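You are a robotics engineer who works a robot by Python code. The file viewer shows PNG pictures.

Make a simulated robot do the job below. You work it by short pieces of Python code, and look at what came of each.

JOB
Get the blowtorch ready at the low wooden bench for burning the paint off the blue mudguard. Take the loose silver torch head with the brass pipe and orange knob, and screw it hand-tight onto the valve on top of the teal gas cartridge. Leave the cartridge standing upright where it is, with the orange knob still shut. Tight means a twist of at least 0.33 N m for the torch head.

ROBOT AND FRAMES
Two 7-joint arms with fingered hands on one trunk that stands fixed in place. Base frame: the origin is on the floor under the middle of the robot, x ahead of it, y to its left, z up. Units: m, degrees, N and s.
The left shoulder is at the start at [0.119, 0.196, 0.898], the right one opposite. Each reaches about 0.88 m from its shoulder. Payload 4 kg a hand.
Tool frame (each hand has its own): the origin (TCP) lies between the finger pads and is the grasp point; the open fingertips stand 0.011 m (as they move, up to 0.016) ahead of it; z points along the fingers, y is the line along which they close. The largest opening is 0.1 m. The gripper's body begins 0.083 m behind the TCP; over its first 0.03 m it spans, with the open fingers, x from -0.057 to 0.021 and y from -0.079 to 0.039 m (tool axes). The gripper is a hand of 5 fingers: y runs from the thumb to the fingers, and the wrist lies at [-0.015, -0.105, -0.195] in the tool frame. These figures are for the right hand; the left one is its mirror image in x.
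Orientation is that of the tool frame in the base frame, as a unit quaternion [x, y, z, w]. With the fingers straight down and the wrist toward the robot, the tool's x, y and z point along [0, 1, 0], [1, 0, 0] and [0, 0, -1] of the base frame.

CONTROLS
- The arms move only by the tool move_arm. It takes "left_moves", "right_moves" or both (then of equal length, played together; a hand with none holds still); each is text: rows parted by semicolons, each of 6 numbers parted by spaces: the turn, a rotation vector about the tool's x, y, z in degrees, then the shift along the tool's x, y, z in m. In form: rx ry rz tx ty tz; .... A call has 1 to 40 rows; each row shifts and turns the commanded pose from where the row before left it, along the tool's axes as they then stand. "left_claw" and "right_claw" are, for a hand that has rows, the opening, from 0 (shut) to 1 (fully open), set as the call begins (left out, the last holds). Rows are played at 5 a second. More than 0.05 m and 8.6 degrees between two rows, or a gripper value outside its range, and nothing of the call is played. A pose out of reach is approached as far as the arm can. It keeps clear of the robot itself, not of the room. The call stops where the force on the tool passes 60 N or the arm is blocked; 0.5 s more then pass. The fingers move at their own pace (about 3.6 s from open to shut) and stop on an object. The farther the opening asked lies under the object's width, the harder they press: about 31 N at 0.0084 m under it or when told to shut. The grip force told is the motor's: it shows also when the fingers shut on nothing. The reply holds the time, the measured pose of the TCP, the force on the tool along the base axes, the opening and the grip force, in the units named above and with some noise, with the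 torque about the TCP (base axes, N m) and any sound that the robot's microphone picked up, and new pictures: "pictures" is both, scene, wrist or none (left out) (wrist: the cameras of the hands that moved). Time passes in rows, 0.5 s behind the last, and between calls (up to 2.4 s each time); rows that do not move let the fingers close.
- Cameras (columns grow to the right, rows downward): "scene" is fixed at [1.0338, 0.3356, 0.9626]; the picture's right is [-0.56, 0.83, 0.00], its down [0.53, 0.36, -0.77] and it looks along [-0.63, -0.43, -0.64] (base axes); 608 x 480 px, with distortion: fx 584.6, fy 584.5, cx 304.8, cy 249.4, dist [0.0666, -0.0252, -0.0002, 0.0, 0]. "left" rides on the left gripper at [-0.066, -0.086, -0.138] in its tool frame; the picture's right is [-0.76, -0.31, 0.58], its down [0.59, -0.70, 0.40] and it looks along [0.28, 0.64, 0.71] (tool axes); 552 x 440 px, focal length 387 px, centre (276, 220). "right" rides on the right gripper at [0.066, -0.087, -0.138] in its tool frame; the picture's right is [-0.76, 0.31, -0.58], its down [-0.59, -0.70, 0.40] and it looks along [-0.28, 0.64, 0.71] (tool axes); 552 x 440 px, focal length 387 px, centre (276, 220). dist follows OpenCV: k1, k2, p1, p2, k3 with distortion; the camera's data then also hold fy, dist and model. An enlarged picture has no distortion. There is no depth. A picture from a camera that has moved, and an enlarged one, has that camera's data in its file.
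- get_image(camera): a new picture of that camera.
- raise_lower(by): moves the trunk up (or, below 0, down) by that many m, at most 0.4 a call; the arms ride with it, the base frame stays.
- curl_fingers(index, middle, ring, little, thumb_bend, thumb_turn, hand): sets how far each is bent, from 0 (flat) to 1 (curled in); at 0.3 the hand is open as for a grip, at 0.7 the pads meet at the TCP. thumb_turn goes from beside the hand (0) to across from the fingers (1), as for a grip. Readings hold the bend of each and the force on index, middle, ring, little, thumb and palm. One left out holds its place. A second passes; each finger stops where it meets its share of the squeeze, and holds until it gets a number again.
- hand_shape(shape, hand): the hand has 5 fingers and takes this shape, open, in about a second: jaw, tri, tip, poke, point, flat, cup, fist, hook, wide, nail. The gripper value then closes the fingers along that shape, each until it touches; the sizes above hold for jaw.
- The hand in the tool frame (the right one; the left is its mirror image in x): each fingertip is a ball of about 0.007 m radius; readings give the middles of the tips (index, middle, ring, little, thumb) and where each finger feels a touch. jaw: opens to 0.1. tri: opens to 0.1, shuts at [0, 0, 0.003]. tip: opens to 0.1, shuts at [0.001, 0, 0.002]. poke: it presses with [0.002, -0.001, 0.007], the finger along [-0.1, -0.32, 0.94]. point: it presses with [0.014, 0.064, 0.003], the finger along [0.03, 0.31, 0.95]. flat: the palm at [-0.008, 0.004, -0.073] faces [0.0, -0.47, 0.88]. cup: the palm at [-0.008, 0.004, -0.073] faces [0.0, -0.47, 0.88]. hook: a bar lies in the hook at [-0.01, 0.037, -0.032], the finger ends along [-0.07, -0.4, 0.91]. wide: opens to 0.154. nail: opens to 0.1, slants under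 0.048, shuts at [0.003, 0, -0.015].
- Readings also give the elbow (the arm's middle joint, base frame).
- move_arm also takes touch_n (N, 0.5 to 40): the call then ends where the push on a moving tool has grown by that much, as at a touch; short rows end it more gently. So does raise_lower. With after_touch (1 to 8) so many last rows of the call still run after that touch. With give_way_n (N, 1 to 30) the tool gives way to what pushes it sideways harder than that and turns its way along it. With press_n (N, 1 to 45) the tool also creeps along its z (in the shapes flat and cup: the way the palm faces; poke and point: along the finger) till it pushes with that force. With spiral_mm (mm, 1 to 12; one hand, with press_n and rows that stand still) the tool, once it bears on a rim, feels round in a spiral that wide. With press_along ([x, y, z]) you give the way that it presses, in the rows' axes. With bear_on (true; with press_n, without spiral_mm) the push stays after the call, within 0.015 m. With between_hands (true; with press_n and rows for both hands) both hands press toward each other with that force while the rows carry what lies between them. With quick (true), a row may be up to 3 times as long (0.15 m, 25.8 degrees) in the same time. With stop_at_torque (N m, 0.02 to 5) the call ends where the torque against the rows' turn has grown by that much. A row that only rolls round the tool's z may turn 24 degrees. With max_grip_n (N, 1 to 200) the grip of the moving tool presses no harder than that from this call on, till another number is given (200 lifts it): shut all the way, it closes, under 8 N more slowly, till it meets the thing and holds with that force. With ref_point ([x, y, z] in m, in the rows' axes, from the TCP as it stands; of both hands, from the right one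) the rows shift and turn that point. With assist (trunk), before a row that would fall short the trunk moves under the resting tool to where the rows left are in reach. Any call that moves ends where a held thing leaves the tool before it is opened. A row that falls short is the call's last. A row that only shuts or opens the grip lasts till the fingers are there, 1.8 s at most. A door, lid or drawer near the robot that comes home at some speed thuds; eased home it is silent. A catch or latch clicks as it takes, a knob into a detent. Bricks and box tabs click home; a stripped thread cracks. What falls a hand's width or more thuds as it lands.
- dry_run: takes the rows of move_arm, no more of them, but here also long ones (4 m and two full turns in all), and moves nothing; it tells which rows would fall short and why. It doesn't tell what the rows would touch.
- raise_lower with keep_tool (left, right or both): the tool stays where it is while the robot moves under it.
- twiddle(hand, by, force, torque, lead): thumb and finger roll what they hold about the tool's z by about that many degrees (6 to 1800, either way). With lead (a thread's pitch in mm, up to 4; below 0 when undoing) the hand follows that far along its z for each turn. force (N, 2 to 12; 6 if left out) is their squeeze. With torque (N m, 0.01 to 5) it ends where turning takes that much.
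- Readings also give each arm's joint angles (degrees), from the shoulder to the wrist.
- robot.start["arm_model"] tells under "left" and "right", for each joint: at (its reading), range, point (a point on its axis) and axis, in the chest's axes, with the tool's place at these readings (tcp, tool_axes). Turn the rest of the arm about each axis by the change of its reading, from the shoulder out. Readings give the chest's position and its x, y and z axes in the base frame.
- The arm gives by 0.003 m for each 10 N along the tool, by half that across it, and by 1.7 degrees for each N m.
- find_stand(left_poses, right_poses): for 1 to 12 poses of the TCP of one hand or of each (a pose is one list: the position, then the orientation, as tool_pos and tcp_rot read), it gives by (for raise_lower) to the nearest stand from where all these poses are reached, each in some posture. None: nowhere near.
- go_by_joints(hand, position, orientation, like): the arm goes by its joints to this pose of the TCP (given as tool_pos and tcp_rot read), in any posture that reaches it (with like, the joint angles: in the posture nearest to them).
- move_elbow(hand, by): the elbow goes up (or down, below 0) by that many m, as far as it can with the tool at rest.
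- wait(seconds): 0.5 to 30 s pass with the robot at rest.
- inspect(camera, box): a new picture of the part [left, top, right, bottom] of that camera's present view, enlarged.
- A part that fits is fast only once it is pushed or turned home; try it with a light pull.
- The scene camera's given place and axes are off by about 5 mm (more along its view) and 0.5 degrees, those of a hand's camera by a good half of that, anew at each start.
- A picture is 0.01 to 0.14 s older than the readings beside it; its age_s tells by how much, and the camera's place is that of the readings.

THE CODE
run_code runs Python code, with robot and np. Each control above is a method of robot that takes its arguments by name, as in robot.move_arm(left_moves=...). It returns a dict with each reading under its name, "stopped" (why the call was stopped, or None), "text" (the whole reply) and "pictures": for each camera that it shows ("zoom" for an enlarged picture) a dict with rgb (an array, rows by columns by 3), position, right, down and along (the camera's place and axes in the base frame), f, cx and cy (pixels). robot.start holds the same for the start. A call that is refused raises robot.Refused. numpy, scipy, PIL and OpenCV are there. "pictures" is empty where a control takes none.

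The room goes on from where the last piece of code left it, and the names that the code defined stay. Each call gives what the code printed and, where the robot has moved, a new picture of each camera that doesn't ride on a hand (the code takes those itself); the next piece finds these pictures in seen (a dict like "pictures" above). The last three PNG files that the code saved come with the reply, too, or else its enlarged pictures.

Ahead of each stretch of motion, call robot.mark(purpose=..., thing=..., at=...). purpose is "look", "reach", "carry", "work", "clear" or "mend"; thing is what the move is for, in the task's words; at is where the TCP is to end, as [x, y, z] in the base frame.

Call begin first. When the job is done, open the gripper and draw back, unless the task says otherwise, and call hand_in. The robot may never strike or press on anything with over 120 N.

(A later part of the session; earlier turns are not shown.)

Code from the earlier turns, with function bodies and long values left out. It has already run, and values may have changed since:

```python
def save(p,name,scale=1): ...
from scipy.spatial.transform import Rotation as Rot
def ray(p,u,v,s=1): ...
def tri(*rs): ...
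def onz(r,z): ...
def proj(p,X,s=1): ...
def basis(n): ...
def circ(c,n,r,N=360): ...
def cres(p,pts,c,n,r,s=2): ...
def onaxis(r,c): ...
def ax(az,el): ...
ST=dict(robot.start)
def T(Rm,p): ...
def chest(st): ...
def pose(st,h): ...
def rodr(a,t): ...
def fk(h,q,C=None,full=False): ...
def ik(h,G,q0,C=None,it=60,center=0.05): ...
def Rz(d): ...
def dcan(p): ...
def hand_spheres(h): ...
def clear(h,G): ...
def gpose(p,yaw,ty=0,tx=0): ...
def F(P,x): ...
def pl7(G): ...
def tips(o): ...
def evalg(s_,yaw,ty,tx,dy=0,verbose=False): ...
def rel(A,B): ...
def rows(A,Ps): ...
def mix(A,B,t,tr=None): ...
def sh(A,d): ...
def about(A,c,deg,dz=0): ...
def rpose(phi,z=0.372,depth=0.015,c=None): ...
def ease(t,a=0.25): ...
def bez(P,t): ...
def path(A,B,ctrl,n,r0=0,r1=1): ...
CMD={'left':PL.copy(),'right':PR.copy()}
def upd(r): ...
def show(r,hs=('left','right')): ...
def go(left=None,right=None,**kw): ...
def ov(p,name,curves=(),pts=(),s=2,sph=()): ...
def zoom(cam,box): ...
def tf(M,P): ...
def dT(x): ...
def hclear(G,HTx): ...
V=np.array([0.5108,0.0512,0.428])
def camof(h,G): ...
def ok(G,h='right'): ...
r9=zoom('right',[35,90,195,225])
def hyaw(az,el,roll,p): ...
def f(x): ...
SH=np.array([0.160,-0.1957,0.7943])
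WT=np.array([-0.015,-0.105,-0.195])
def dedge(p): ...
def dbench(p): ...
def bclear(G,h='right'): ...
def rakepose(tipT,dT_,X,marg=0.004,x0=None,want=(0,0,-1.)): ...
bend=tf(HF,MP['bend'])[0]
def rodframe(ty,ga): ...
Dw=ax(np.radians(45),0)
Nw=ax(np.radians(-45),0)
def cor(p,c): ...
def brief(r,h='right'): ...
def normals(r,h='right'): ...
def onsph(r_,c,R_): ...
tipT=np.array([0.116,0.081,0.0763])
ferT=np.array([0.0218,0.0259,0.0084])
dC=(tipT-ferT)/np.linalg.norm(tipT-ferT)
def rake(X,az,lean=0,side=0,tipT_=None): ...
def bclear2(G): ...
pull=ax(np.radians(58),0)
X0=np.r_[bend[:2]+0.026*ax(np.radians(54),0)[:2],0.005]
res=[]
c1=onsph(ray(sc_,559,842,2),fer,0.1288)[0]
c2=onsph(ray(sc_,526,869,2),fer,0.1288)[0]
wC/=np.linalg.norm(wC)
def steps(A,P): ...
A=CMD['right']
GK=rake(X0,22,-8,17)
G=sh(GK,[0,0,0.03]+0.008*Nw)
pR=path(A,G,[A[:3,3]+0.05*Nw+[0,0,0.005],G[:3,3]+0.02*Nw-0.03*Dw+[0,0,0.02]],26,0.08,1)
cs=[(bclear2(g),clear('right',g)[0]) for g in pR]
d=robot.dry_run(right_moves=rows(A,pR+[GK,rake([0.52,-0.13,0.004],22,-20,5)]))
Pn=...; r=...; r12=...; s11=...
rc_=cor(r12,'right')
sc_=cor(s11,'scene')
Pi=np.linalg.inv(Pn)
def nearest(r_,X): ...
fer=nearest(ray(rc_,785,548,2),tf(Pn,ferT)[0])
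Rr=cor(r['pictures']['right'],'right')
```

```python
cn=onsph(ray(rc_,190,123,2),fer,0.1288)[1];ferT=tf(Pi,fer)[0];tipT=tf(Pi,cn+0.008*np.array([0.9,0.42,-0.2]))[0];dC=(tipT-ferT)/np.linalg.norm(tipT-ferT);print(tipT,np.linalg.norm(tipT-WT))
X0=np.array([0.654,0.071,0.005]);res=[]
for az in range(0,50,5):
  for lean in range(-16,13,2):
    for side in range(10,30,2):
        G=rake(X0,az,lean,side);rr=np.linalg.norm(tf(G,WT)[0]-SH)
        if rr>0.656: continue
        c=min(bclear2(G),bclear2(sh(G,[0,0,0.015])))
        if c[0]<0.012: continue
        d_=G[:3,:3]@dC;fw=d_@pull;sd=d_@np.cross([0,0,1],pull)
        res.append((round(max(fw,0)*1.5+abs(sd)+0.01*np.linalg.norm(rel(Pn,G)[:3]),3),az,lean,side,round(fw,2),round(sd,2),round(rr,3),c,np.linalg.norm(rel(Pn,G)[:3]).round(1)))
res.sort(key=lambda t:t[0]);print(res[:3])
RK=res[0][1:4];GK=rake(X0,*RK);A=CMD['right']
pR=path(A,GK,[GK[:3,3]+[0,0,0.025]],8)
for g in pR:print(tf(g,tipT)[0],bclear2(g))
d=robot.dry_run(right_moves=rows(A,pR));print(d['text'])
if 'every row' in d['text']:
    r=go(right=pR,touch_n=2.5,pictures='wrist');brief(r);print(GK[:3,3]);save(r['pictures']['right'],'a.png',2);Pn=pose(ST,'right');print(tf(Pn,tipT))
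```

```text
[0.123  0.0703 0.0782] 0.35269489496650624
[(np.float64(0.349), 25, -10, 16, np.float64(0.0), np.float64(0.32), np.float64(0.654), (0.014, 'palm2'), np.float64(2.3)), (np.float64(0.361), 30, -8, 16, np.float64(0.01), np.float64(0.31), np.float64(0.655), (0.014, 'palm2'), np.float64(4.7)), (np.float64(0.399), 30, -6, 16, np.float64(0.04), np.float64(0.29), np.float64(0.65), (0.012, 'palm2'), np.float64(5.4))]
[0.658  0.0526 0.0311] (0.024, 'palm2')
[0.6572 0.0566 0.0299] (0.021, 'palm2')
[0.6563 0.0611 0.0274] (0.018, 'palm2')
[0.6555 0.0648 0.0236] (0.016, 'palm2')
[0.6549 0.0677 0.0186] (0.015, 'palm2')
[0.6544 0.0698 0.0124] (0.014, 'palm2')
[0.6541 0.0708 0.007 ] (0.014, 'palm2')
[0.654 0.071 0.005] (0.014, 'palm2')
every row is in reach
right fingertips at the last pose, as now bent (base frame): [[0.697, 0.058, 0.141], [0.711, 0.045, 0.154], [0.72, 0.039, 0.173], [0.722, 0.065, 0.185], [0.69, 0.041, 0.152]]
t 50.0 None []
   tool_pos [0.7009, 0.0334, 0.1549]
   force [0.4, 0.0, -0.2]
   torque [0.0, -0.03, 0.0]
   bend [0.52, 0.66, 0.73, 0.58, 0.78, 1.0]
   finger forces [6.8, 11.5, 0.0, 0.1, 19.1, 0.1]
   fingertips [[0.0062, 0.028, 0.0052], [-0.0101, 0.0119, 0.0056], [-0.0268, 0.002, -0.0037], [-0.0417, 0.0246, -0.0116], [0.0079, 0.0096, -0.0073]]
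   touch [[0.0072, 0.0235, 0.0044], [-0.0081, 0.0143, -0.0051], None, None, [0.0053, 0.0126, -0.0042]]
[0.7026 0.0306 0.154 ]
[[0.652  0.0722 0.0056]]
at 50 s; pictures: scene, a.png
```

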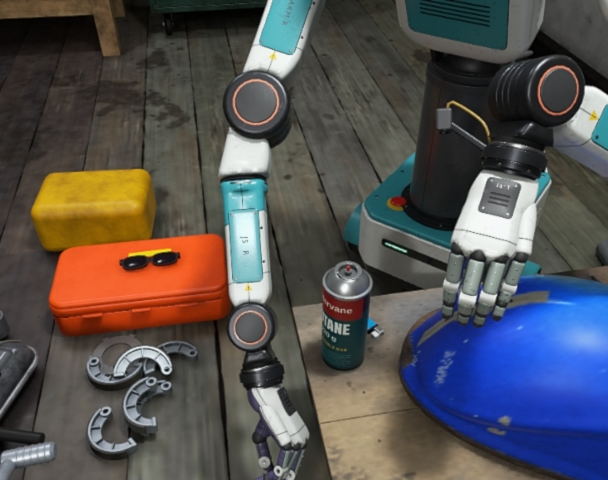

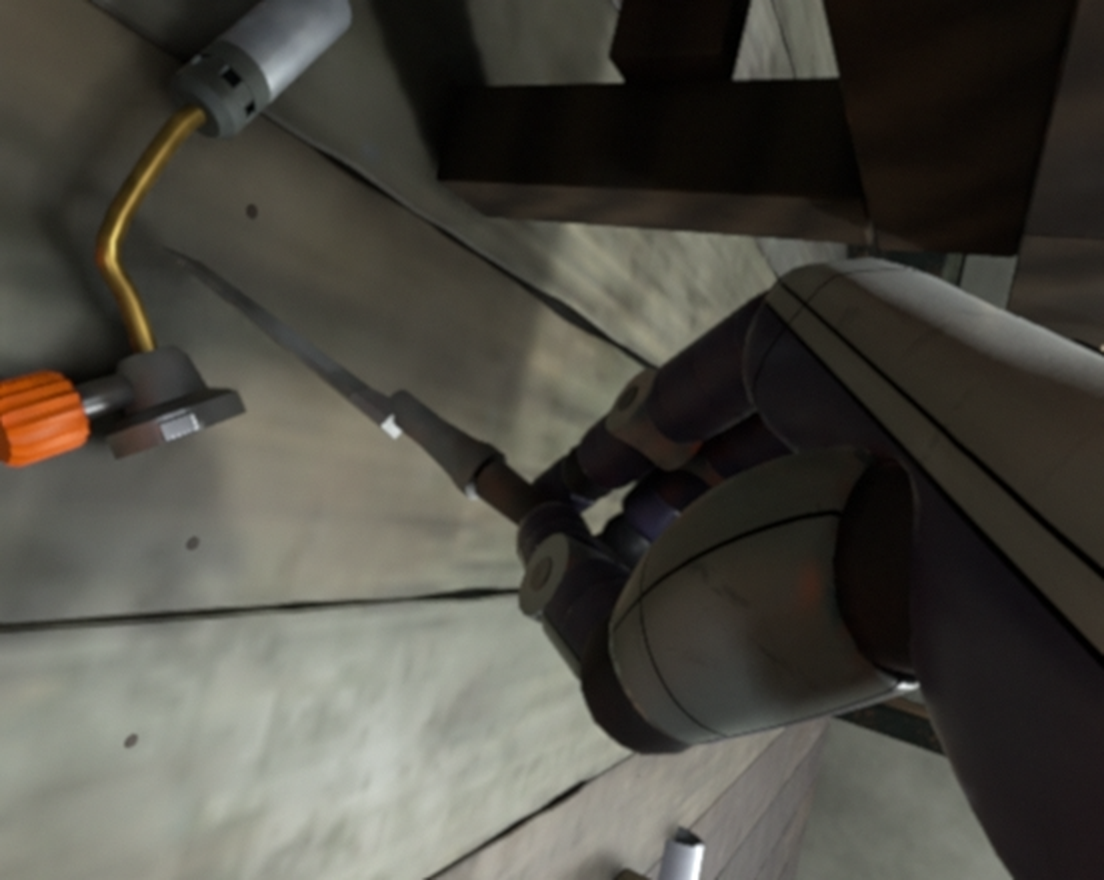

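```python
A=CMD['right'];X1=X0-0.06*pull+[0,0,-0.002];G=rake(X1,RK[0],RK[1]-1,RK[2]-1)
pR=path(A,G,[],10);print([bclear2(g) for g in pR[::3]])
r=go(right=pR,pictures='wrist');brief(r);save(r['pictures']['right'],'a.png',2);Pn=pose(ST,'right');print(tf(Pn,tipT))
```

```text
[(0.014, 'palm2'), (0.018, 'palm2'), (0.023, 'palm2'), (0.025, 'palm2')]
t 52.3 None []
   tool_pos [0.6714, -0.0145, 0.1526]
   force [0.7, -0.3, -0.2]
   torque [0.02, -0.01, -0.03]
   bend [0.52, 0.66, 0.73, 0.58, 0.78, 1.0]
   finger forces [8.2, 10.7, 0.1, 0.1, 19.9, 0.0]
   fingertips [[0.0062, 0.028, 0.0052], [-0.0102, 0.0114, 0.0043], [-0.0268, 0.002, -0.0037], [-0.0417, 0.0246, -0.0116], [0.0079, 0.0096, -0.0073]]
   touch [[0.0079, 0.0253, 0.0046], [-0.0065, 0.0142, -0.0059], None, None, [0.0054, 0.0121, -0.0041]]
[[0.6222 0.0222 0.0029]]
at 52 s; pictures: scene, a.png
```

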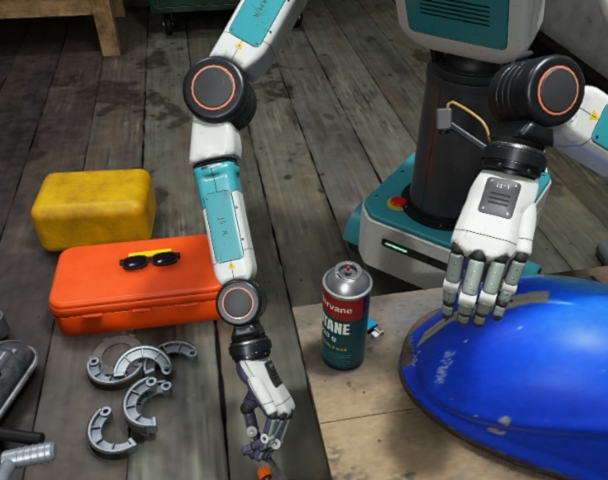

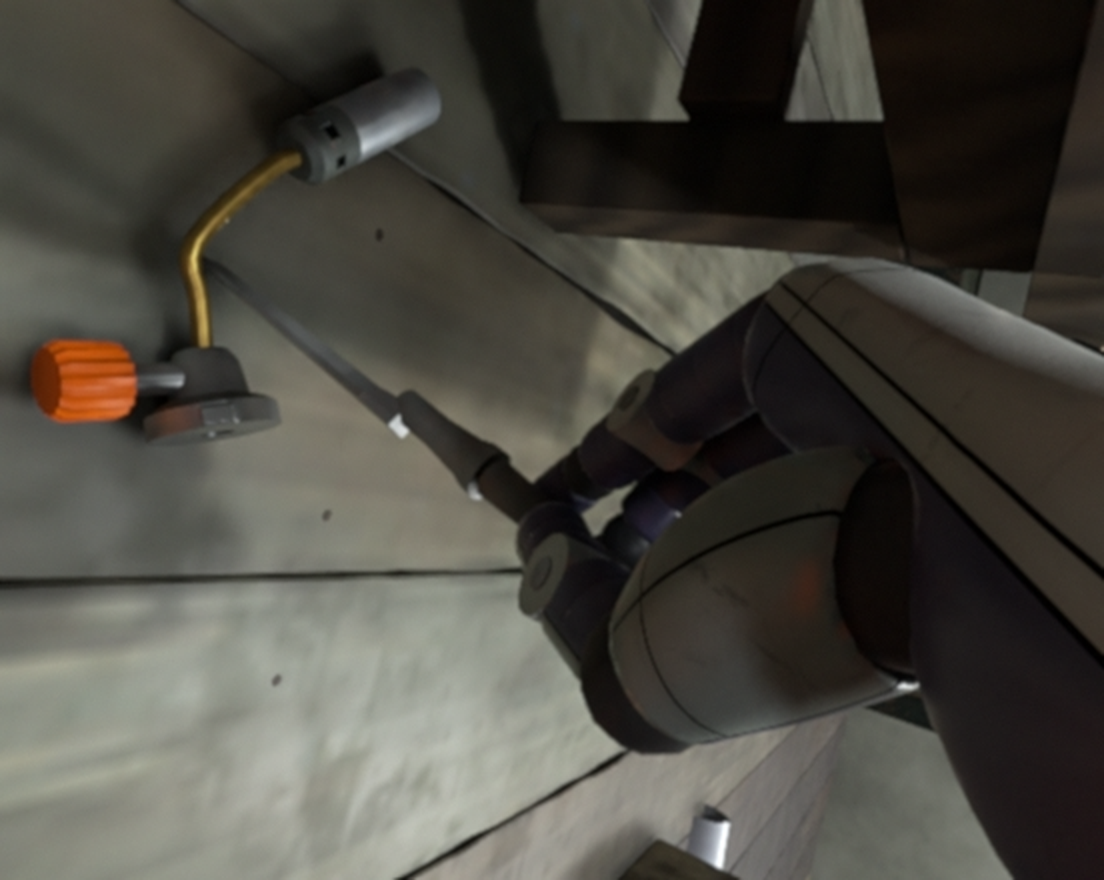

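```python
A=CMD['right'];X2=np.array([0.565,-0.125,0.003]);G=rake(X2,30,-11,8)
pR=path(A,G,[],16);print([bclear2(g) for g in pR[::3]],[round(tf(g,tipT)[0,2],4) for g in pR[::3]])
d=robot.dry_run(right_moves=rows(A,pR));print(d['text'])
if 'every row' in d['text']:
    r=go(right=pR,pictures='wrist');brief(r);save(r['pictures']['right'],'a.png',2);Pn=pose(ST,'right');print(tf(Pn,tipT));Rr=cor(r['pictures']['right'],'right')
```

```text
[(0.026, 'palm2'), (0.031, 'palm2'), (0.041, 'palm2'), (0.05, 'palm2'), (0.059, 'palm2'), (0.062, 'palm2')] [np.float64(0.003), np.float64(0.0028), np.float64(0.0027), np.float64(0.0027), np.float64(0.0029), np.float64(0.003)]
every row is in reach
right fingertips at the last pose, as now bent (base frame): [[0.602, -0.116, 0.142], [0.616, -0.127, 0.158], [0.624, -0.128, 0.176], [0.624, -0.101, 0.185], [0.596, -0.133, 0.154]]
t 55.9 None []
   tool_pos [0.6077, -0.1396, 0.1584]
   force [1.4, -0.2, 1.3]
   torque [0.02, -0.03, 0.0]
   bend [0.51, 0.67, 0.73, 0.58, 0.78, 1.0]
   finger forces [8.6, 10.8, 0.0, 0.0, 20.2, 0.1]
   fingertips [[0.0064, 0.0288, 0.0046], [-0.0102, 0.0114, 0.0043], [-0.0268, 0.002, -0.0037], [-0.0417, 0.0246, -0.0116], [0.0081, 0.0084, -0.0067]]
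   touch [[0.0079, 0.0251, 0.0048], [-0.0068, 0.0142, -0.0048], None, None, [0.0054, 0.0124, -0.0036]]
[[ 0.565  -0.1235  0.0032]]
at 56 s; pictures: scene, a.png
```

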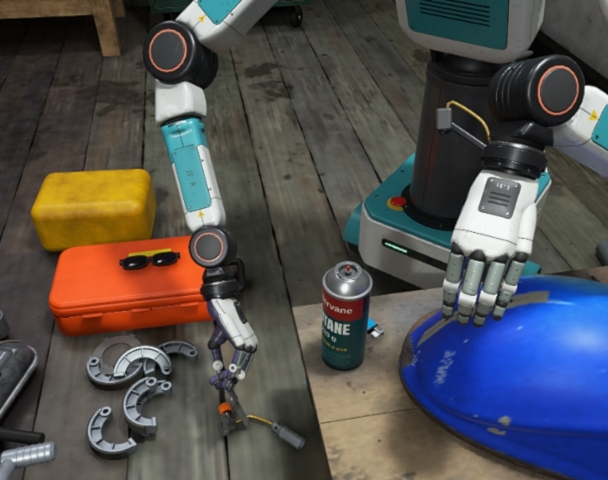

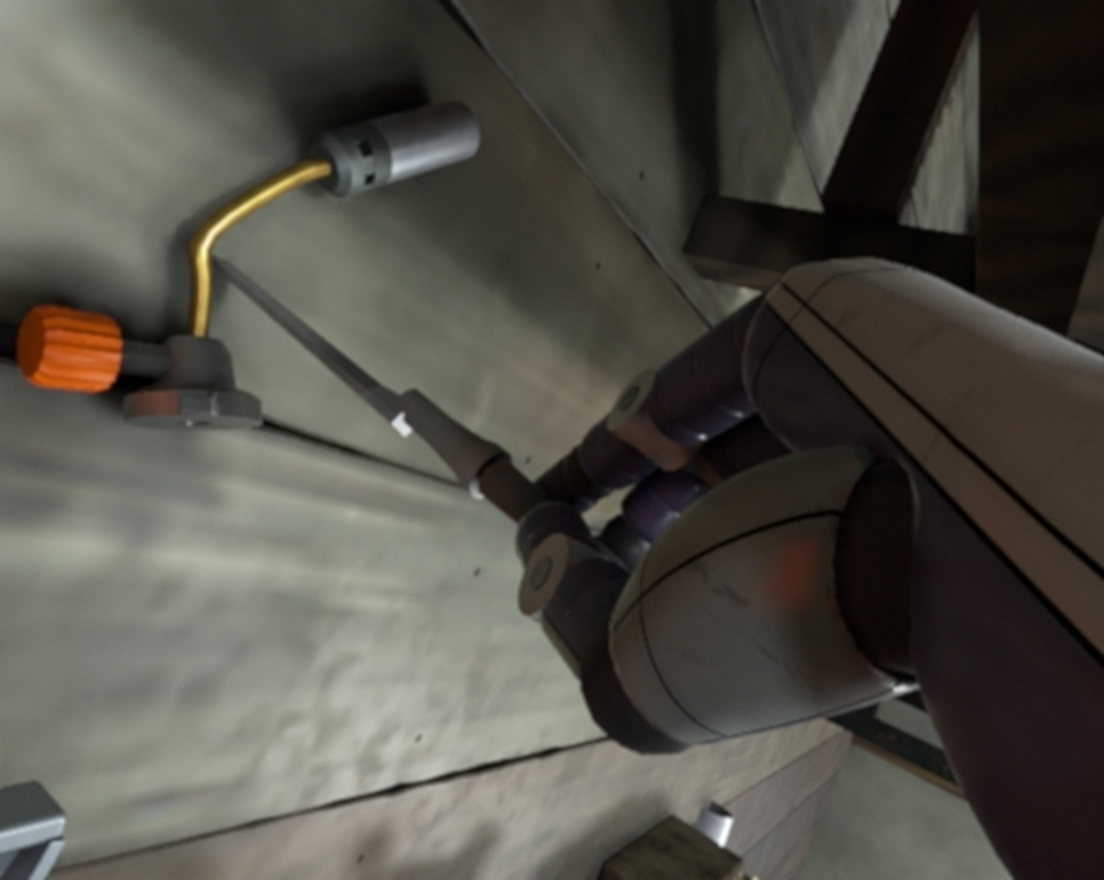

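```python
pts={k:onz(ray(Rr,*q,2),0.011) for k,q in dict(bend=(203,243),root=(326,168),tip=(462,128),knob=(70,348)).items()};print(pts)
bdF=pts['tip']-pts['root'];print(np.degrees(np.arctan2(bdF[1],bdF[0])),np.linalg.norm(bdF));gp=pts['root']+0.037*bdF/np.linalg.norm(bdF);print('grasp',gp,gp-tf(Pn,tipT)[0])
for p in ([0.54,-0.12],[0.53,-0.13],[0.52,-0.14],[0.53,-0.15],[0.50,-0.16]):
  for yaw in (-10,0,10):
    G=gpose([p[0],p[1],0.012],yaw,-3,0);print(p,yaw,round(np.linalg.norm(tf(G,WT)[0]-SH),3),bclear2(G),min(bclear2(sh(G,[0.2*z,-0.3*z,z])) for z in (0.02,0.04,0.06,0.08,0.1)))
```

```text
{'bend': array([ 0.5605, -0.1161,  0.011 ]), 'root': array([ 0.5512, -0.0655,  0.011 ]), 'tip': array([0.5535, 0.0028, 0.011 ]), 'knob': array([ 0.5748, -0.163 ,  0.011 ])}
88.08513421236866 0.06827120745864908
grasp [ 0.5524 -0.0285  0.011 ] [-0.0126  0.095   0.0078]
[0.54, -0.12] -10 0.652 (0.013, 'wrist') (-0.019, 'cam2')
[0.54, -0.12] 0 0.651 (0.027, 'wrist') (-0.009, 'cam')
[0.54, -0.12] 10 0.653 (0.041, 'wrist') (0.008, 'cam')
[0.53, -0.13] -10 0.647 (0.027, 'wrist') (-0.013, 'cam')
[0.53, -0.13] 0 0.647 (0.04, 'wrist') (0.005, 'cam')
[0.53, -0.13] 10 0.648 (0.053, 'cam2') (0.022, 'cam')
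[0.52, -0.14] -10 0.642 (0.04, 'wrist') (0.0, 'cam')
[0.52, -0.14] 0 0.642 (0.05, 'cam2') (0.018, 'cam')
[0.52, -0.14] 10 0.644 (0.061, 'cam2') (0.036, 'cam')
[0.53, -0.15] -10 0.645 (0.042, 'cam2') (0.001, 'cam2')
[0.53, -0.15] 0 0.646 (0.05, 'cam2') (0.02, 'cam')
[0.53, -0.15] 10 0.648 (0.061, 'cam2') (0.038, 'cam')
[0.5, -0.16] -10 0.633 (0.054, 'cam2') (0.027, 'cam')
[0.5, -0.16] 0 0.634 (0.068, 'cam2') (0.046, 'cam')
[0.5, -0.16] 10 0.636 (0.083, 'cam2') (0.064, 'cam')
at 56 s; pictures: none, as the robot has not moved
```

```python
A=CMD['right'];X3=np.array([0.528,-0.224,0.003]);G=rake(X3,33,-11,6)
pR=path(A,G,[],12);print([bclear2(g) for g in pR[::3]],[round(tf(g,tipT)[0,2],4) for g in pR[::3]],camof('right',G)['position'])
pu=ax(np.radians(66),0);G2=sh(G,0.035*pu+[0,0,0.05]);pR+=path(G,G2,[G[:3,3]+0.025*pu+[0,0,0.004]],7)
d=robot.dry_run(right_moves=rows(A,pR));print(d['text'])
if 'every row' in d['text']:
    r=go(right=pR,pictures='wrist');brief(r);print(r['right_joint angles']);save(r['pictures']['right'],'a.png',2);Pn=pose(ST,'right');print(tf(Pn,tipT));Rr=cor(r['pictures']['right'],'right')
    s12=zoom('scene',[140,290,300,416]);ov(cor(s12,'scene'),'b.png',pts=tf(Pn,[tipT,ferT]))
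    r12=zoom('right',[30,90,330,329]);ov(cor(r12,'right'),'c.png',pts=tf(Pn,[tipT,ferT]))
```

```text
[(0.063, 'palm2'), (0.072, 'palm2'), (0.088, 'palm2'), (0.109, 'palm2')] [np.float64(0.003), np.float64(0.003), np.float64(0.003), np.float64(0.003)] [ 0.4461 -0.3274  0.2429]
every row is in reach
right fingertips at the last pose, as now bent (base frame): [[0.576, -0.177, 0.192], [0.59, -0.186, 0.209], [0.598, -0.187, 0.227], [0.597, -0.16, 0.235], [0.571, -0.195, 0.206]]
t 60.2 None []
   tool_pos [0.5842, -0.1993, 0.2084]
   force [-0.1, 0.5, -0.4]
   torque [-0.01, 0.01, -0.01]
   bend [0.52, 0.66, 0.73, 0.58, 0.78, 1.0]
   finger forces [7.1, 11.1, 0.0, 0.1, 19.7, 0.1]
   fingertips [[0.0053, 0.0286, 0.0044], [-0.0102, 0.0114, 0.0043], [-0.0268, 0.002, -0.0037], [-0.0417, 0.0246, -0.0116], [0.0081, 0.0084, -0.0067]]
   touch [[0.0076, 0.0243, 0.0043], [-0.0079, 0.0137, -0.0045], None, None, [0.0048, 0.0121, -0.004]]
[79.9, 48.5, -110.7, 87.2, -12.1, -7.5, -0.8]
[[ 0.5438 -0.1911  0.0519]]
at 60 s; pictures: scene, a.png, b.png, c.png
```

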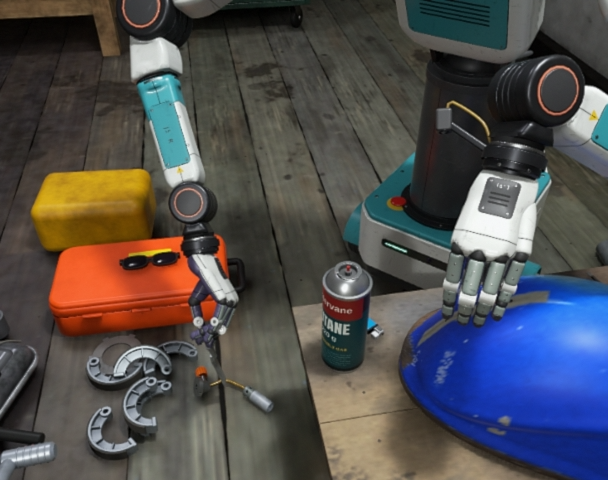

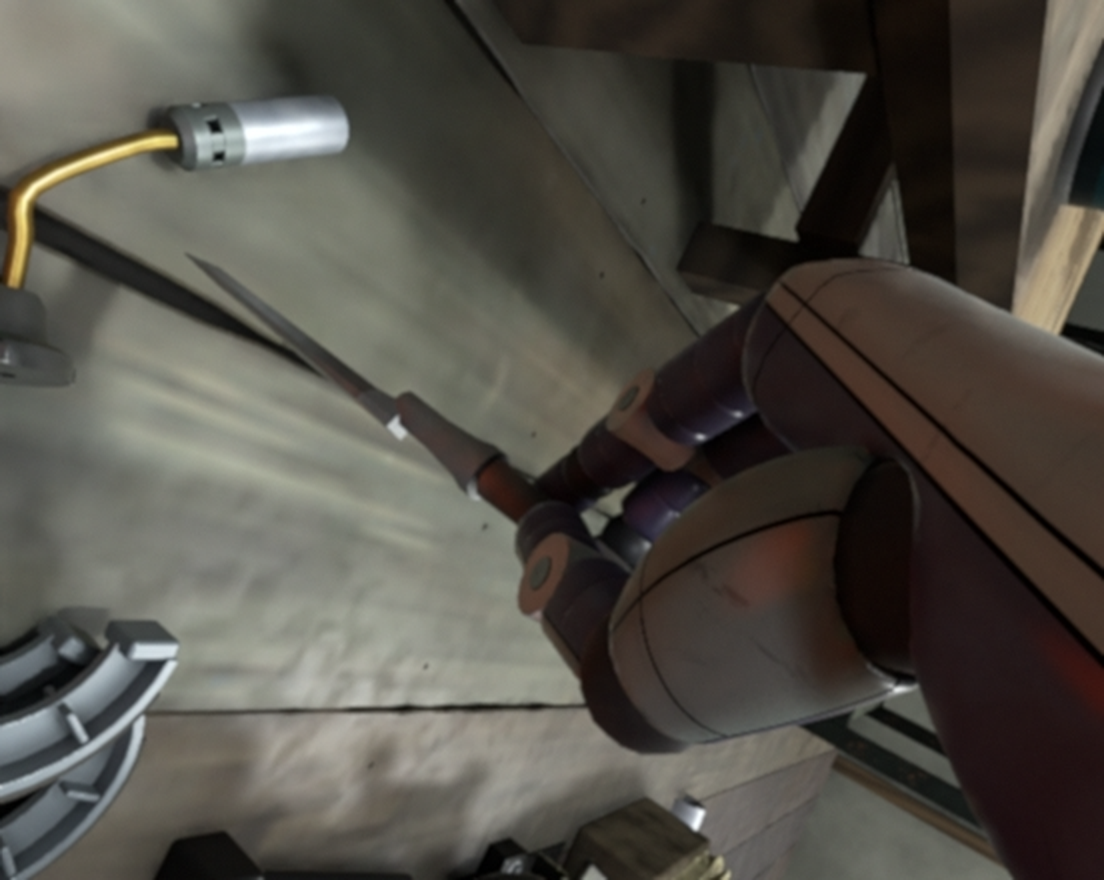

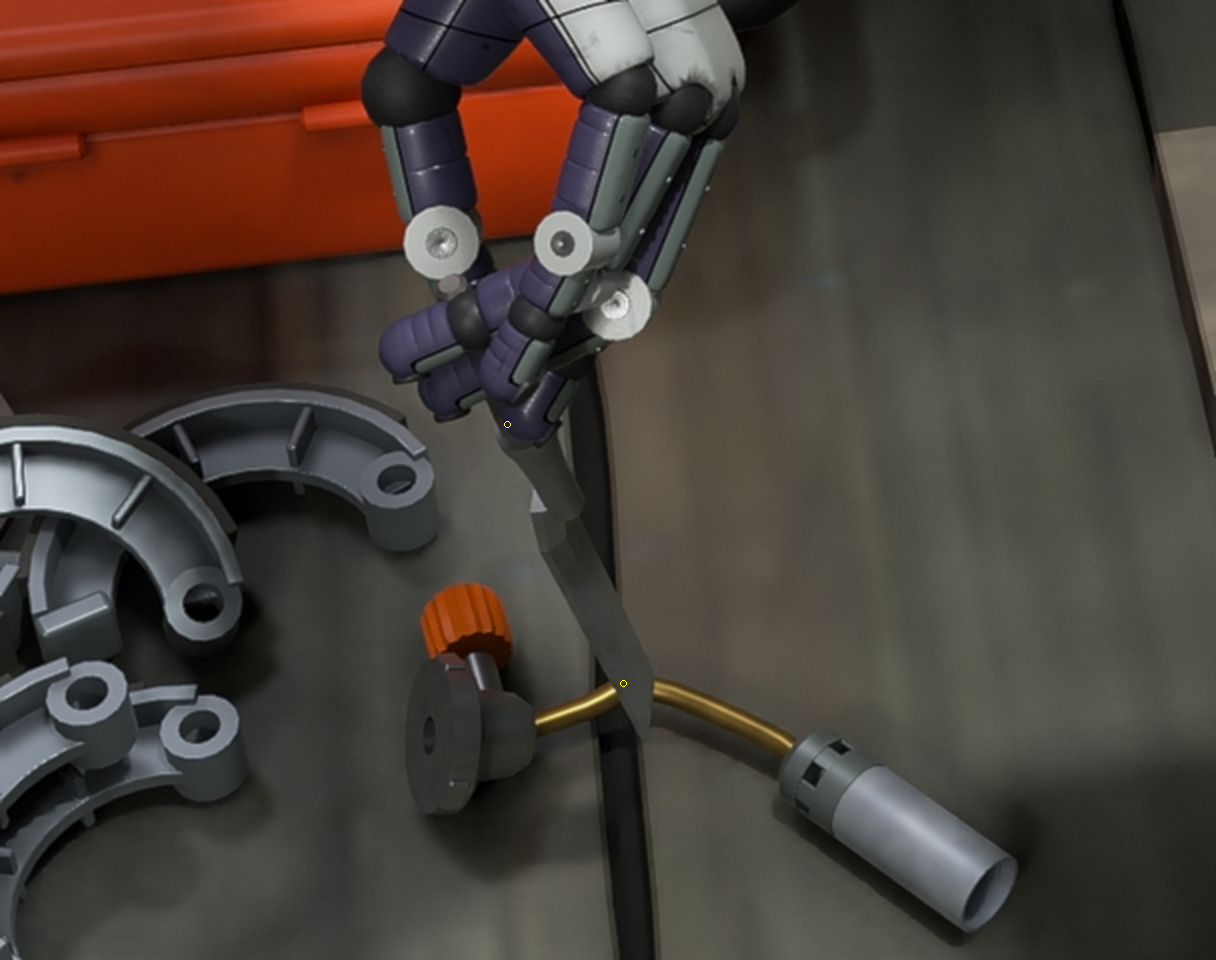

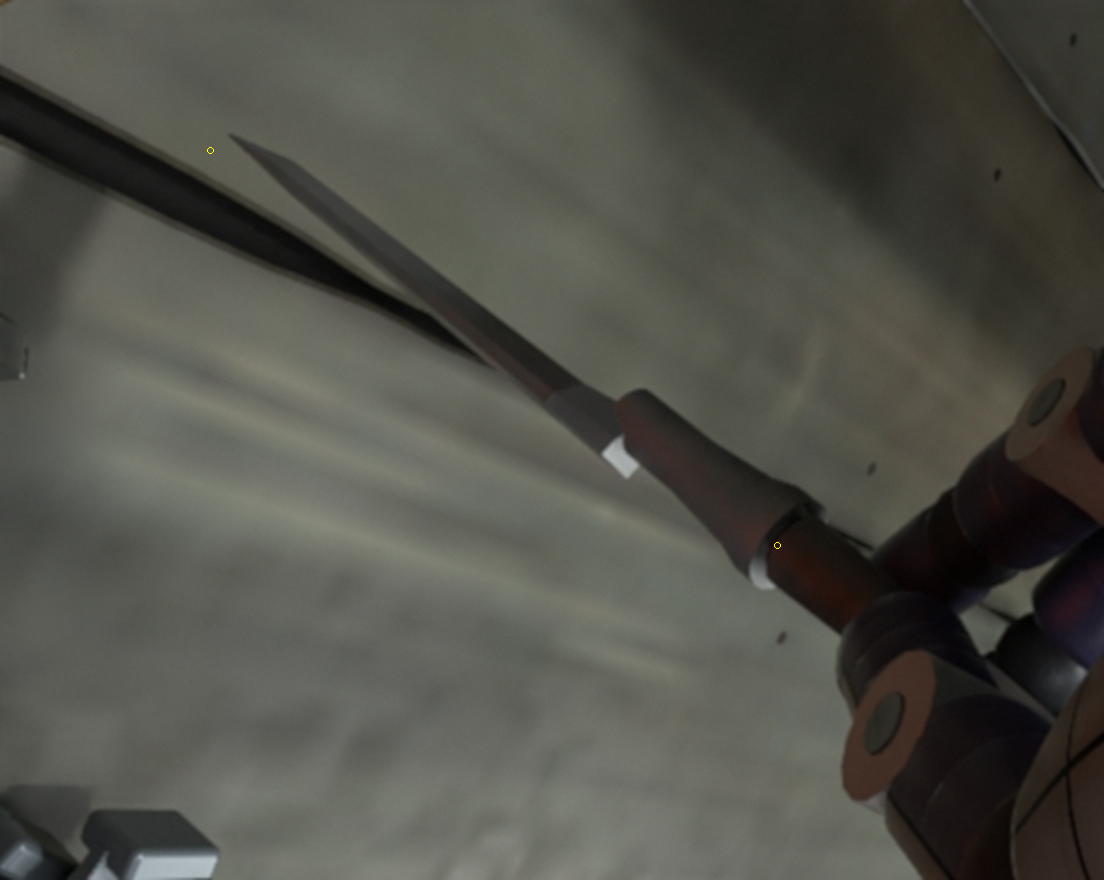

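```python
sc_=cor(s12,'scene');rc_=cor(r12,'right');Pi=np.linalg.inv(Pn)
for k,a_,b_ in [('root',(178,139),(797,750)),('tip',(337,123),(990,893))]: print(k,tri(ray(Rr,*a_,2),ray(sc_,*b_,2)),onz(ray(Rr,*a_,2),0.011),onz(ray(sc_,*b_,2),0.011))
tp,e_=tri(ray(rc_,240,143,2),ray(sc_,650,707,2));fer=nearest(ray(rc_,787,547,2),tf(Pn,ferT)[0]);print(tp,e_,np.linalg.norm(tp-fer),tf(Pi,tp))
en=onsph(ray(sc_,452,286,2),fer,0.0566)[0];print('end',tf(Pi,en),np.linalg.norm(tp-en))
tipT=tf(Pi,tp)[0];ferT=tf(Pi,fer)[0];dC=(tipT-ferT)/np.linalg.norm(tipT-ferT)
rv=Pi[:3,:3]@ray(rc_,230,135,2)[1];rv2=Pi[:3,:3]@ray(rc_,548,402,2)[1];up=np.cross(rv,rv2);up/=np.linalg.norm(up);up*=np.sign(up[1]);print('up',up,dC,up@dC)
dd=dC-(dC@up)*up;dd/=np.linalg.norm(dd);CF=np.c_[dd,np.cross(up,dd),up]
def lay(tipw,az,pitch,roll=0):
    Rm=Rot.from_euler('ZYX',[az,pitch,roll],degrees=True).as_matrix()@CF.T;return T(Rm,tipw-Rm@tipT)
tipw=np.array([0.592,0.062,0.251])-0.027*Dw-0.007*Nw
GP=lay(tipw,43,2.5,5);print(GP,'wrist',tf(GP,WT),'fer',tf(GP,ferT),bclear2(GP),clear('right',GP));print(tf(GP,ST['right_fingertips']),dbench(tf(GP,ST['right_fingertips'])))
print([(n,round(float(dbench(tf(GP,p))[0]-r_),3)) for n,p,r_ in hand_spheres('right')],camof('right',GP)['position'])
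A=CMD['right'];G=sh(GP,[0,0,0.035]+0.008*Nw)
pR=path(A,G,[A[:3,3]+[-0.03,0,0.12],G[:3,3]+0.07*Nw+[0,0,0.03]],32,0,0.85)
print(steps(A,pR))
def chcan(g): return round(min(dcan(p) for p in tf(g,ferT+np.outer(np.linspace(0,0.1285,12),dC)))-0.009,3)
for g in pR[1::2]: print(g[:3,3],tf(g,tipT)[0],bclear2(g),clear('right',g),chcan(g))
print(robot.dry_run(right_moves=rows(A,pR+[GP]))['text'])
```

```text
root (array([ 0.5163, -0.1618,  0.0163]), [0.001, 0.001]) [ 0.5182 -0.1599  0.011 ] [ 0.5125 -0.164   0.011 ]
tip (array([ 0.5222, -0.0952,  0.0147]), [0.001, 0.001]) [ 0.5238 -0.0932  0.011 ] [ 0.5193 -0.0965  0.011 ]
[ 0.5444 -0.1836  0.0486] [0.001, 0.001] 0.13290569704812807 [[0.1217 0.0782 0.0803]]
end [[-0.0196  0.0031 -0.0211]] 0.18947731672212342
up [-0.07    0.8071 -0.5862] [0.7447 0.406  0.5297] -0.03494547537868183
[[ 0.0857  0.6615  0.745   0.446 ]
 [ 0.9953 -0.0238 -0.0934 -0.0639]
 [-0.044   0.7495 -0.6605  0.2508]
 [ 0.      0.      0.      1.    ]] wrist [[ 0.2299 -0.0581  0.3016]] fer [[ 0.4713 -0.0428  0.2614]] (-0.004, 'fing') ((0.11, 'palm2'), (0.12, 'cam'))
[[ 0.4686 -0.0597  0.2691]
 [ 0.4558 -0.0747  0.257 ]
 [ 0.4422 -0.0903  0.256 ]
 [ 0.45   -0.1049  0.2788]
 [ 0.4472 -0.0554  0.2612]] [0.0191 0.0094 0.0275 0.0433 0.0112]
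[('cam', 0.05), ('cam2', 0.056), ('brk', 0.085), ('wrist', 0.113), ('fl', 0.101), ('fl2', 0.086), ('palm', 0.059), ('palm2', 0.048), ('thumbb', 0.043), ('thumbm', 0.032)] [0.291  0.0166 0.2749]
5.6
[ 0.5827 -0.2013  0.2128] [ 0.5427 -0.1809  0.0536] (0.095, 'fing') ((0.17, 'palm2'), (0.294, 'palm2')) 0.191
[ 0.5798 -0.2009  0.2234] [ 0.5422 -0.1701  0.0653] (0.094, 'fing') ((0.17, 'palm2'), (0.295, 'palm2')) 0.181
[ 0.5747 -0.1992  0.2395] [ 0.5423 -0.1515  0.0844] (0.092, 'fing') ((0.171, 'palm2'), (0.297, 'palm2')) 0.163
[ 0.5669 -0.195   0.2586] [ 0.5441 -0.125   0.1104] (0.093, 'fing') ((0.169, 'palm2'), (0.296, 'palm2')) 0.137
[ 0.5574 -0.1877  0.276 ] [ 0.5483 -0.0951  0.1392] (0.095, 'chisel') ((0.165, 'palm2'), (0.294, 'palm2')) 0.11
[ 0.5471 -0.1782  0.289 ] [ 0.5544 -0.0669  0.1668] (0.072, 'chisel') ((0.159, 'palm2'), (0.288, 'palm2')) 0.085
[ 0.5363 -0.1668  0.2981] [ 0.5617 -0.0414  0.1932] (0.048, 'chisel') ((0.151, 'palm2'), (0.279, 'palm2')) 0.065
[ 0.525  -0.154   0.3037] [ 0.5697 -0.0197  0.2181] (0.03, 'chisel') ((0.143, 'palm2'), (0.268, 'palm2')) 0.051
[ 0.5132 -0.1402  0.3062] [ 0.5778 -0.0024  0.2412] (0.023, 'chisel') ((0.135, 'palm2'), (0.244, 'cam')) 0.043
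[ 0.5012 -0.1257  0.306 ] [0.5852 0.0099 0.262 ] (0.023, 'chisel') ((0.127, 'palm2'), (0.21, 'cam')) 0.041
[ 0.4889 -0.111   0.3034] [0.5913 0.0169 0.2802] (0.035, 'chisel') ((0.12, 'palm2'), (0.178, 'cam')) 0.041
[ 0.4765 -0.0965  0.2989] [0.5955 0.0184 0.2953] (0.048, 'chisel') ((0.115, 'palm2'), (0.148, 'cam')) 0.039
[ 0.4656 -0.0842  0.2937] [0.5876 0.0275 0.2939] (0.04, 'fing') ((0.111, 'palm2'), (0.136, 'cam')) 0.026
[ 0.4578 -0.0759  0.2895] [0.5798 0.0359 0.2897] (0.035, 'fing') ((0.11, 'palm2'), (0.131, 'cam')) 0.015
[ 0.4532 -0.0711  0.2868] [0.5752 0.0406 0.2869] (0.032, 'fing') ((0.11, 'palm2'), (0.128, 'cam')) 0.008
[ 0.4516 -0.0695  0.2858] [0.5736 0.0422 0.286 ] (0.031, 'fing') ((0.11, 'palm2'), (0.128, 'cam')) 0.006
every row is in reach
right fingertips at the last pose, as now bent (base frame): [[0.467, -0.058, 0.267], [0.454, -0.073, 0.256], [0.442, -0.089, 0.254], [0.449, -0.104, 0.278], [0.446, -0.054, 0.26]]
at 60 s; pictures: scene
```

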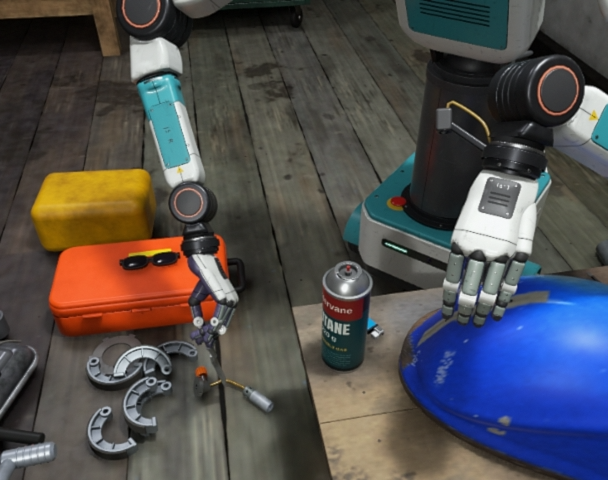

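```python
ab=np.array([V[0],V[1],0.251]);ab+=Nw*(-0.0115-dedge(ab)[0]);tipw=ab+0.04*ax(np.radians(38),0)
GP=lay(tipw,38,2.5,3);G=sh(GP,[0,0,0.033]+0.014*Nw)
pR=path(A,G,[A[:3,3]+[-0.03,0,0.12],G[:3,3]+0.07*Nw+[0,0,0.03]],28,0,0.85)
print(steps(A,pR),min(bclear2(g) for g in pR),min(chcan(g) for g in pR),min(min(clear('right',g)) for g in pR),chcan(GP))
d=robot.dry_run(right_moves=rows(A,pR+[GP]));print(d['text'])
if 'every row' in d['text']:
    robot.mark(purpose='mend',thing='chisel (laying it back on the bench)',at=[float(x) for x in GP[:3,3]])
    r=go(right=pR,pictures='wrist');brief(r);print(r['right_joint angles']);Pn=pose(ST,'right')
    s12=zoom('scene',[255,270,410,392]);ov(cor(s12,'scene'),'b.png',pts=tf(Pn,[tipT,ferT]))
    r12=zoom('right',[30,90,330,329]);ov(cor(r12,'right'),'c.png',pts=tf(Pn,[tipT,ferT]))
```

```text
6.6 (0.03, 'fing') 0.019 (0.103, 'palm2') 0.005
every row is in reach
right fingertips at the last pose, as now bent (base frame): [[0.467, -0.055, 0.268], [0.453, -0.07, 0.256], [0.439, -0.085, 0.255], [0.445, -0.099, 0.279], [0.446, -0.05, 0.26]]
t 66.5 None []
   tool_pos [0.454, -0.0675, 0.2837]
   force [0.4, -0.4, -1.7]
   torque [-0.04, 0.02, -0.03]
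   bend [0.52, 0.66, 0.73, 0.58, 0.77, 1.0]
   finger forces [5.6, 11.4, 0.0, 0.0, 21.3, 0.0]
   fingertips [[0.006, 0.0269, 0.0051], [-0.0109, 0.012, 0.0051], [-0.0268, 0.002, -0.0037], [-0.0417, 0.0246, -0.0116], [0.0081, 0.0084, -0.0067]]
   touch [[0.0085, 0.0229, 0.0055], [-0.0069, 0.0139, -0.0044], None, None, [0.0035, 0.0124, -0.0029]]
[7.5, 15.2, -46.8, 93.5, -104.6, -61.3, 108.9]
at 67 s; pictures: scene, b.png, c.png
```

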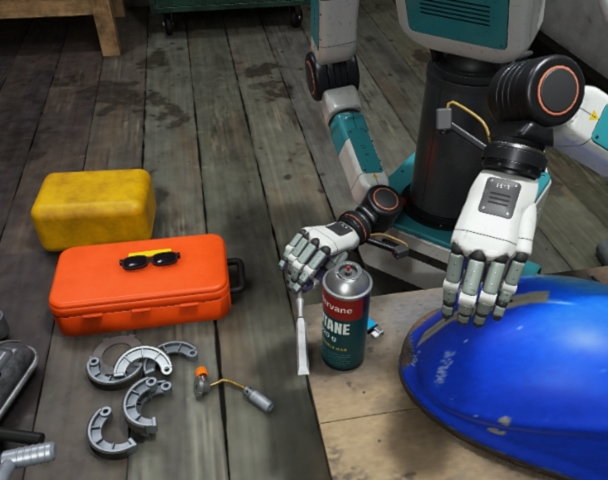

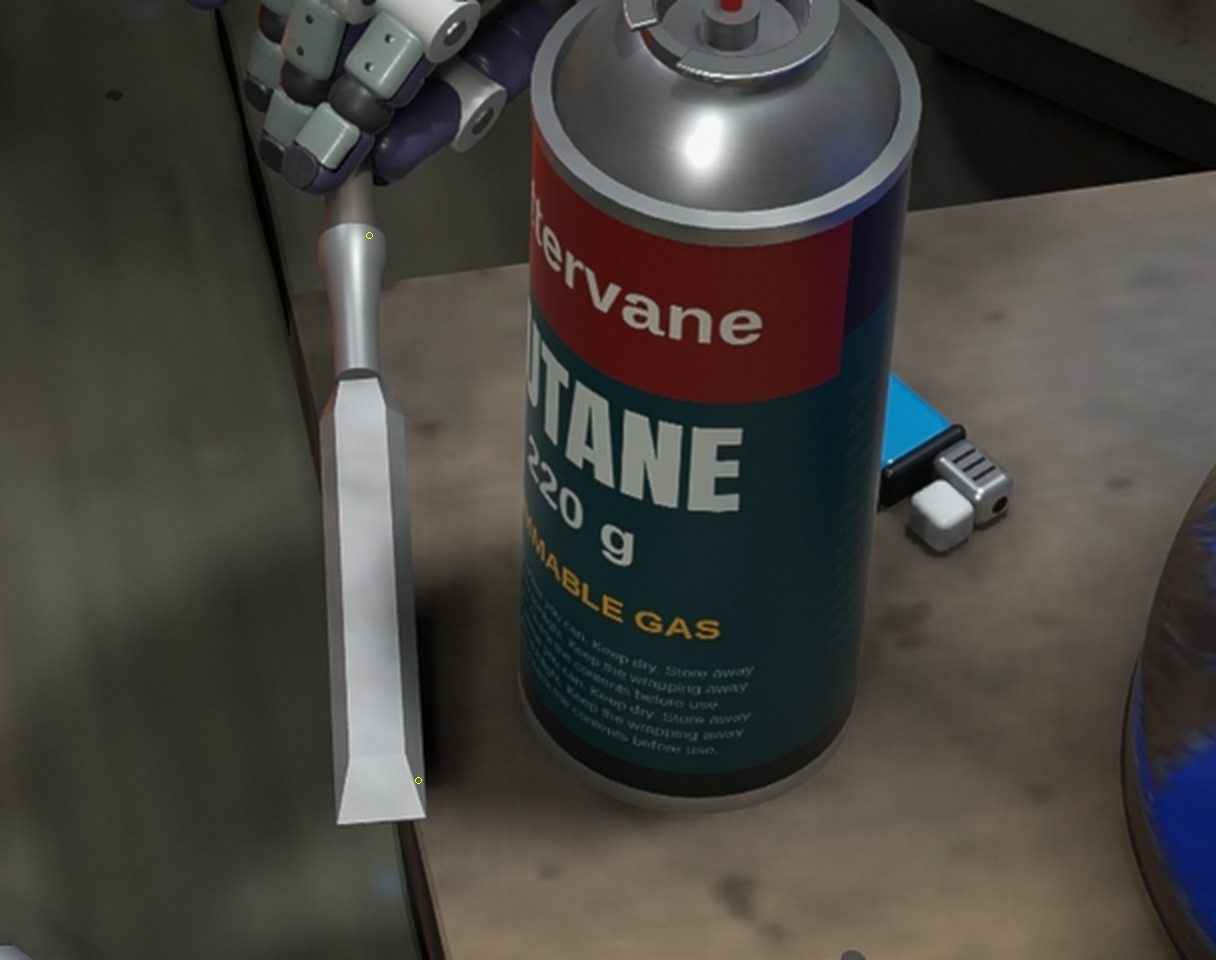

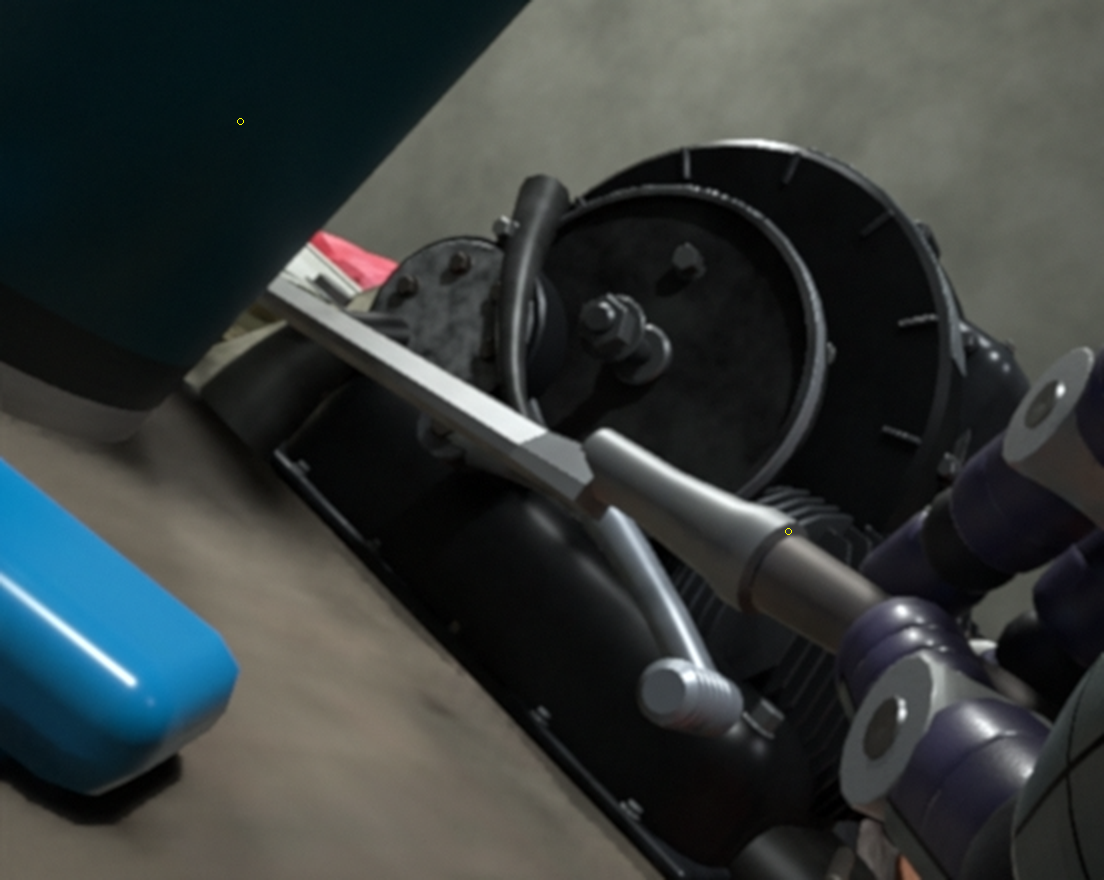

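```python
sc_=cor(s12,'scene');rc_=cor(r12,'right');Pi=np.linalg.inv(Pn)
fer,e_=tri(ray(rc_,770,568,2),ray(sc_,352,248,2));nk,e2=tri(ray(rc_,590,460,2),ray(sc_,358,378,2));tp=onsph(ray(sc_,382,821,2),fer,0.129)[0];print(fer,e_,nk,e2,tp,dedge([fer,nk,tp]))
ferT=tf(Pi,fer)[0];tipT=tf(Pi,tp)[0];dC=(tipT-ferT)/np.linalg.norm(tipT-ferT)
az_now=np.degrees(np.arctan2(*(tp-fer)[1::-1]));print(az_now)
G=about(Pn,tp,38-az_now);G=sh(G,[tipw[0]-tp[0],tipw[1]-tp[1],0.2605-fer[2]])
print(tf(G,[ferT,tipT]),dedge(tf(G,[ferT,tipT])),chcan(G),tf(G,ST['right_fingertips']),dbench(tf(G,ST['right_fingertips'])))
```

```text
[ 0.4824 -0.0511  0.2894] [0.0008, 0.0008] [ 0.508  -0.0311  0.2838] [0.0018, 0.0018] [0.5833 0.0252 0.2641] [-0.0082 -0.0042  0.0092]
37.06893473320074
[[ 0.4773 -0.0367  0.2605]
 [ 0.5769  0.0412  0.2352]] [-0.022  -0.0066] 0.005 [[ 0.4711 -0.0495  0.2717]
 [ 0.4591 -0.0656  0.2615]
 [ 0.4436 -0.0795  0.2606]
 [ 0.4499 -0.0938  0.2841]
 [ 0.4507 -0.0448  0.2649]] [0.0217 0.0115 0.0211 0.0416 0.0149]
at 67 s; pictures: none, as the robot has not moved
```

```python
def rotabout(A,c,rv):
    Rm=Rot.from_rotvec(np.radians(rv)).as_matrix();c=np.array(c);return T(Rm,c-Rm@c)@A
G=rotabout(G,tf(G,ferT)[0],3.5*ax(np.radians(38-90),0));G=sh(G,[0,0,-0.002]);print(tf(G,[ferT,tipT]),dbench(tf(G,ST['right_fingertips'])),bclear(G))
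Gc=G@np.linalg.inv(Pn)@CMD['right']
A=CMD['right'];pR=path(A,Gc,[Gc[:3,3]+[0,0,0.03]],9)
r=go(right=pR,touch_n=3,pictures='wrist');brief(r);Pn=pose(ST,'right');print(tf(Pn,[ferT,tipT]))
s12=zoom('scene',[255,270,410,392]);save(s12,'b.png',2)
r12=zoom('right',[30,90,330,329]);save(r12,'c.png',2)
```

```text
[[ 0.4773 -0.0367  0.2585]
 [ 0.578   0.042   0.2409]] [0.0189 0.0076 0.0189 0.0381 0.0113] (0.018, 'thumbm')
t 69.4 stopped in row 9 (right hand): the force on the tool changed by as much as was asked; the commanded pose now lies on the row's line, as far along as the tool got []
   tool_pos [0.4501, -0.0547, 0.2518]
   force [0.8, 0.2, 0.4]
   torque [0.05, -0.03, 0.02]
   bend [0.52, 0.66, 0.73, 0.58, 0.78, 1.0]
   finger forces [7.2, 11.3, 0.1, 0.0, 20.7, 0.0]
   fingertips [[0.0062, 0.028, 0.005], [-0.0101, 0.0122, 0.0034], [-0.0268, 0.002, -0.0037], [-0.0417, 0.0246, -0.0116], [0.0081, 0.0084, -0.0067]]
   touch [[0.0085, 0.0242, 0.0054], [-0.0067, 0.0136, -0.0046], None, None, [0.0042, 0.0124, -0.0029]]
[[ 0.478  -0.0383  0.2596]
 [ 0.5793  0.0397  0.2423]]
at 69 s; pictures: scene, b.png, c.png
```

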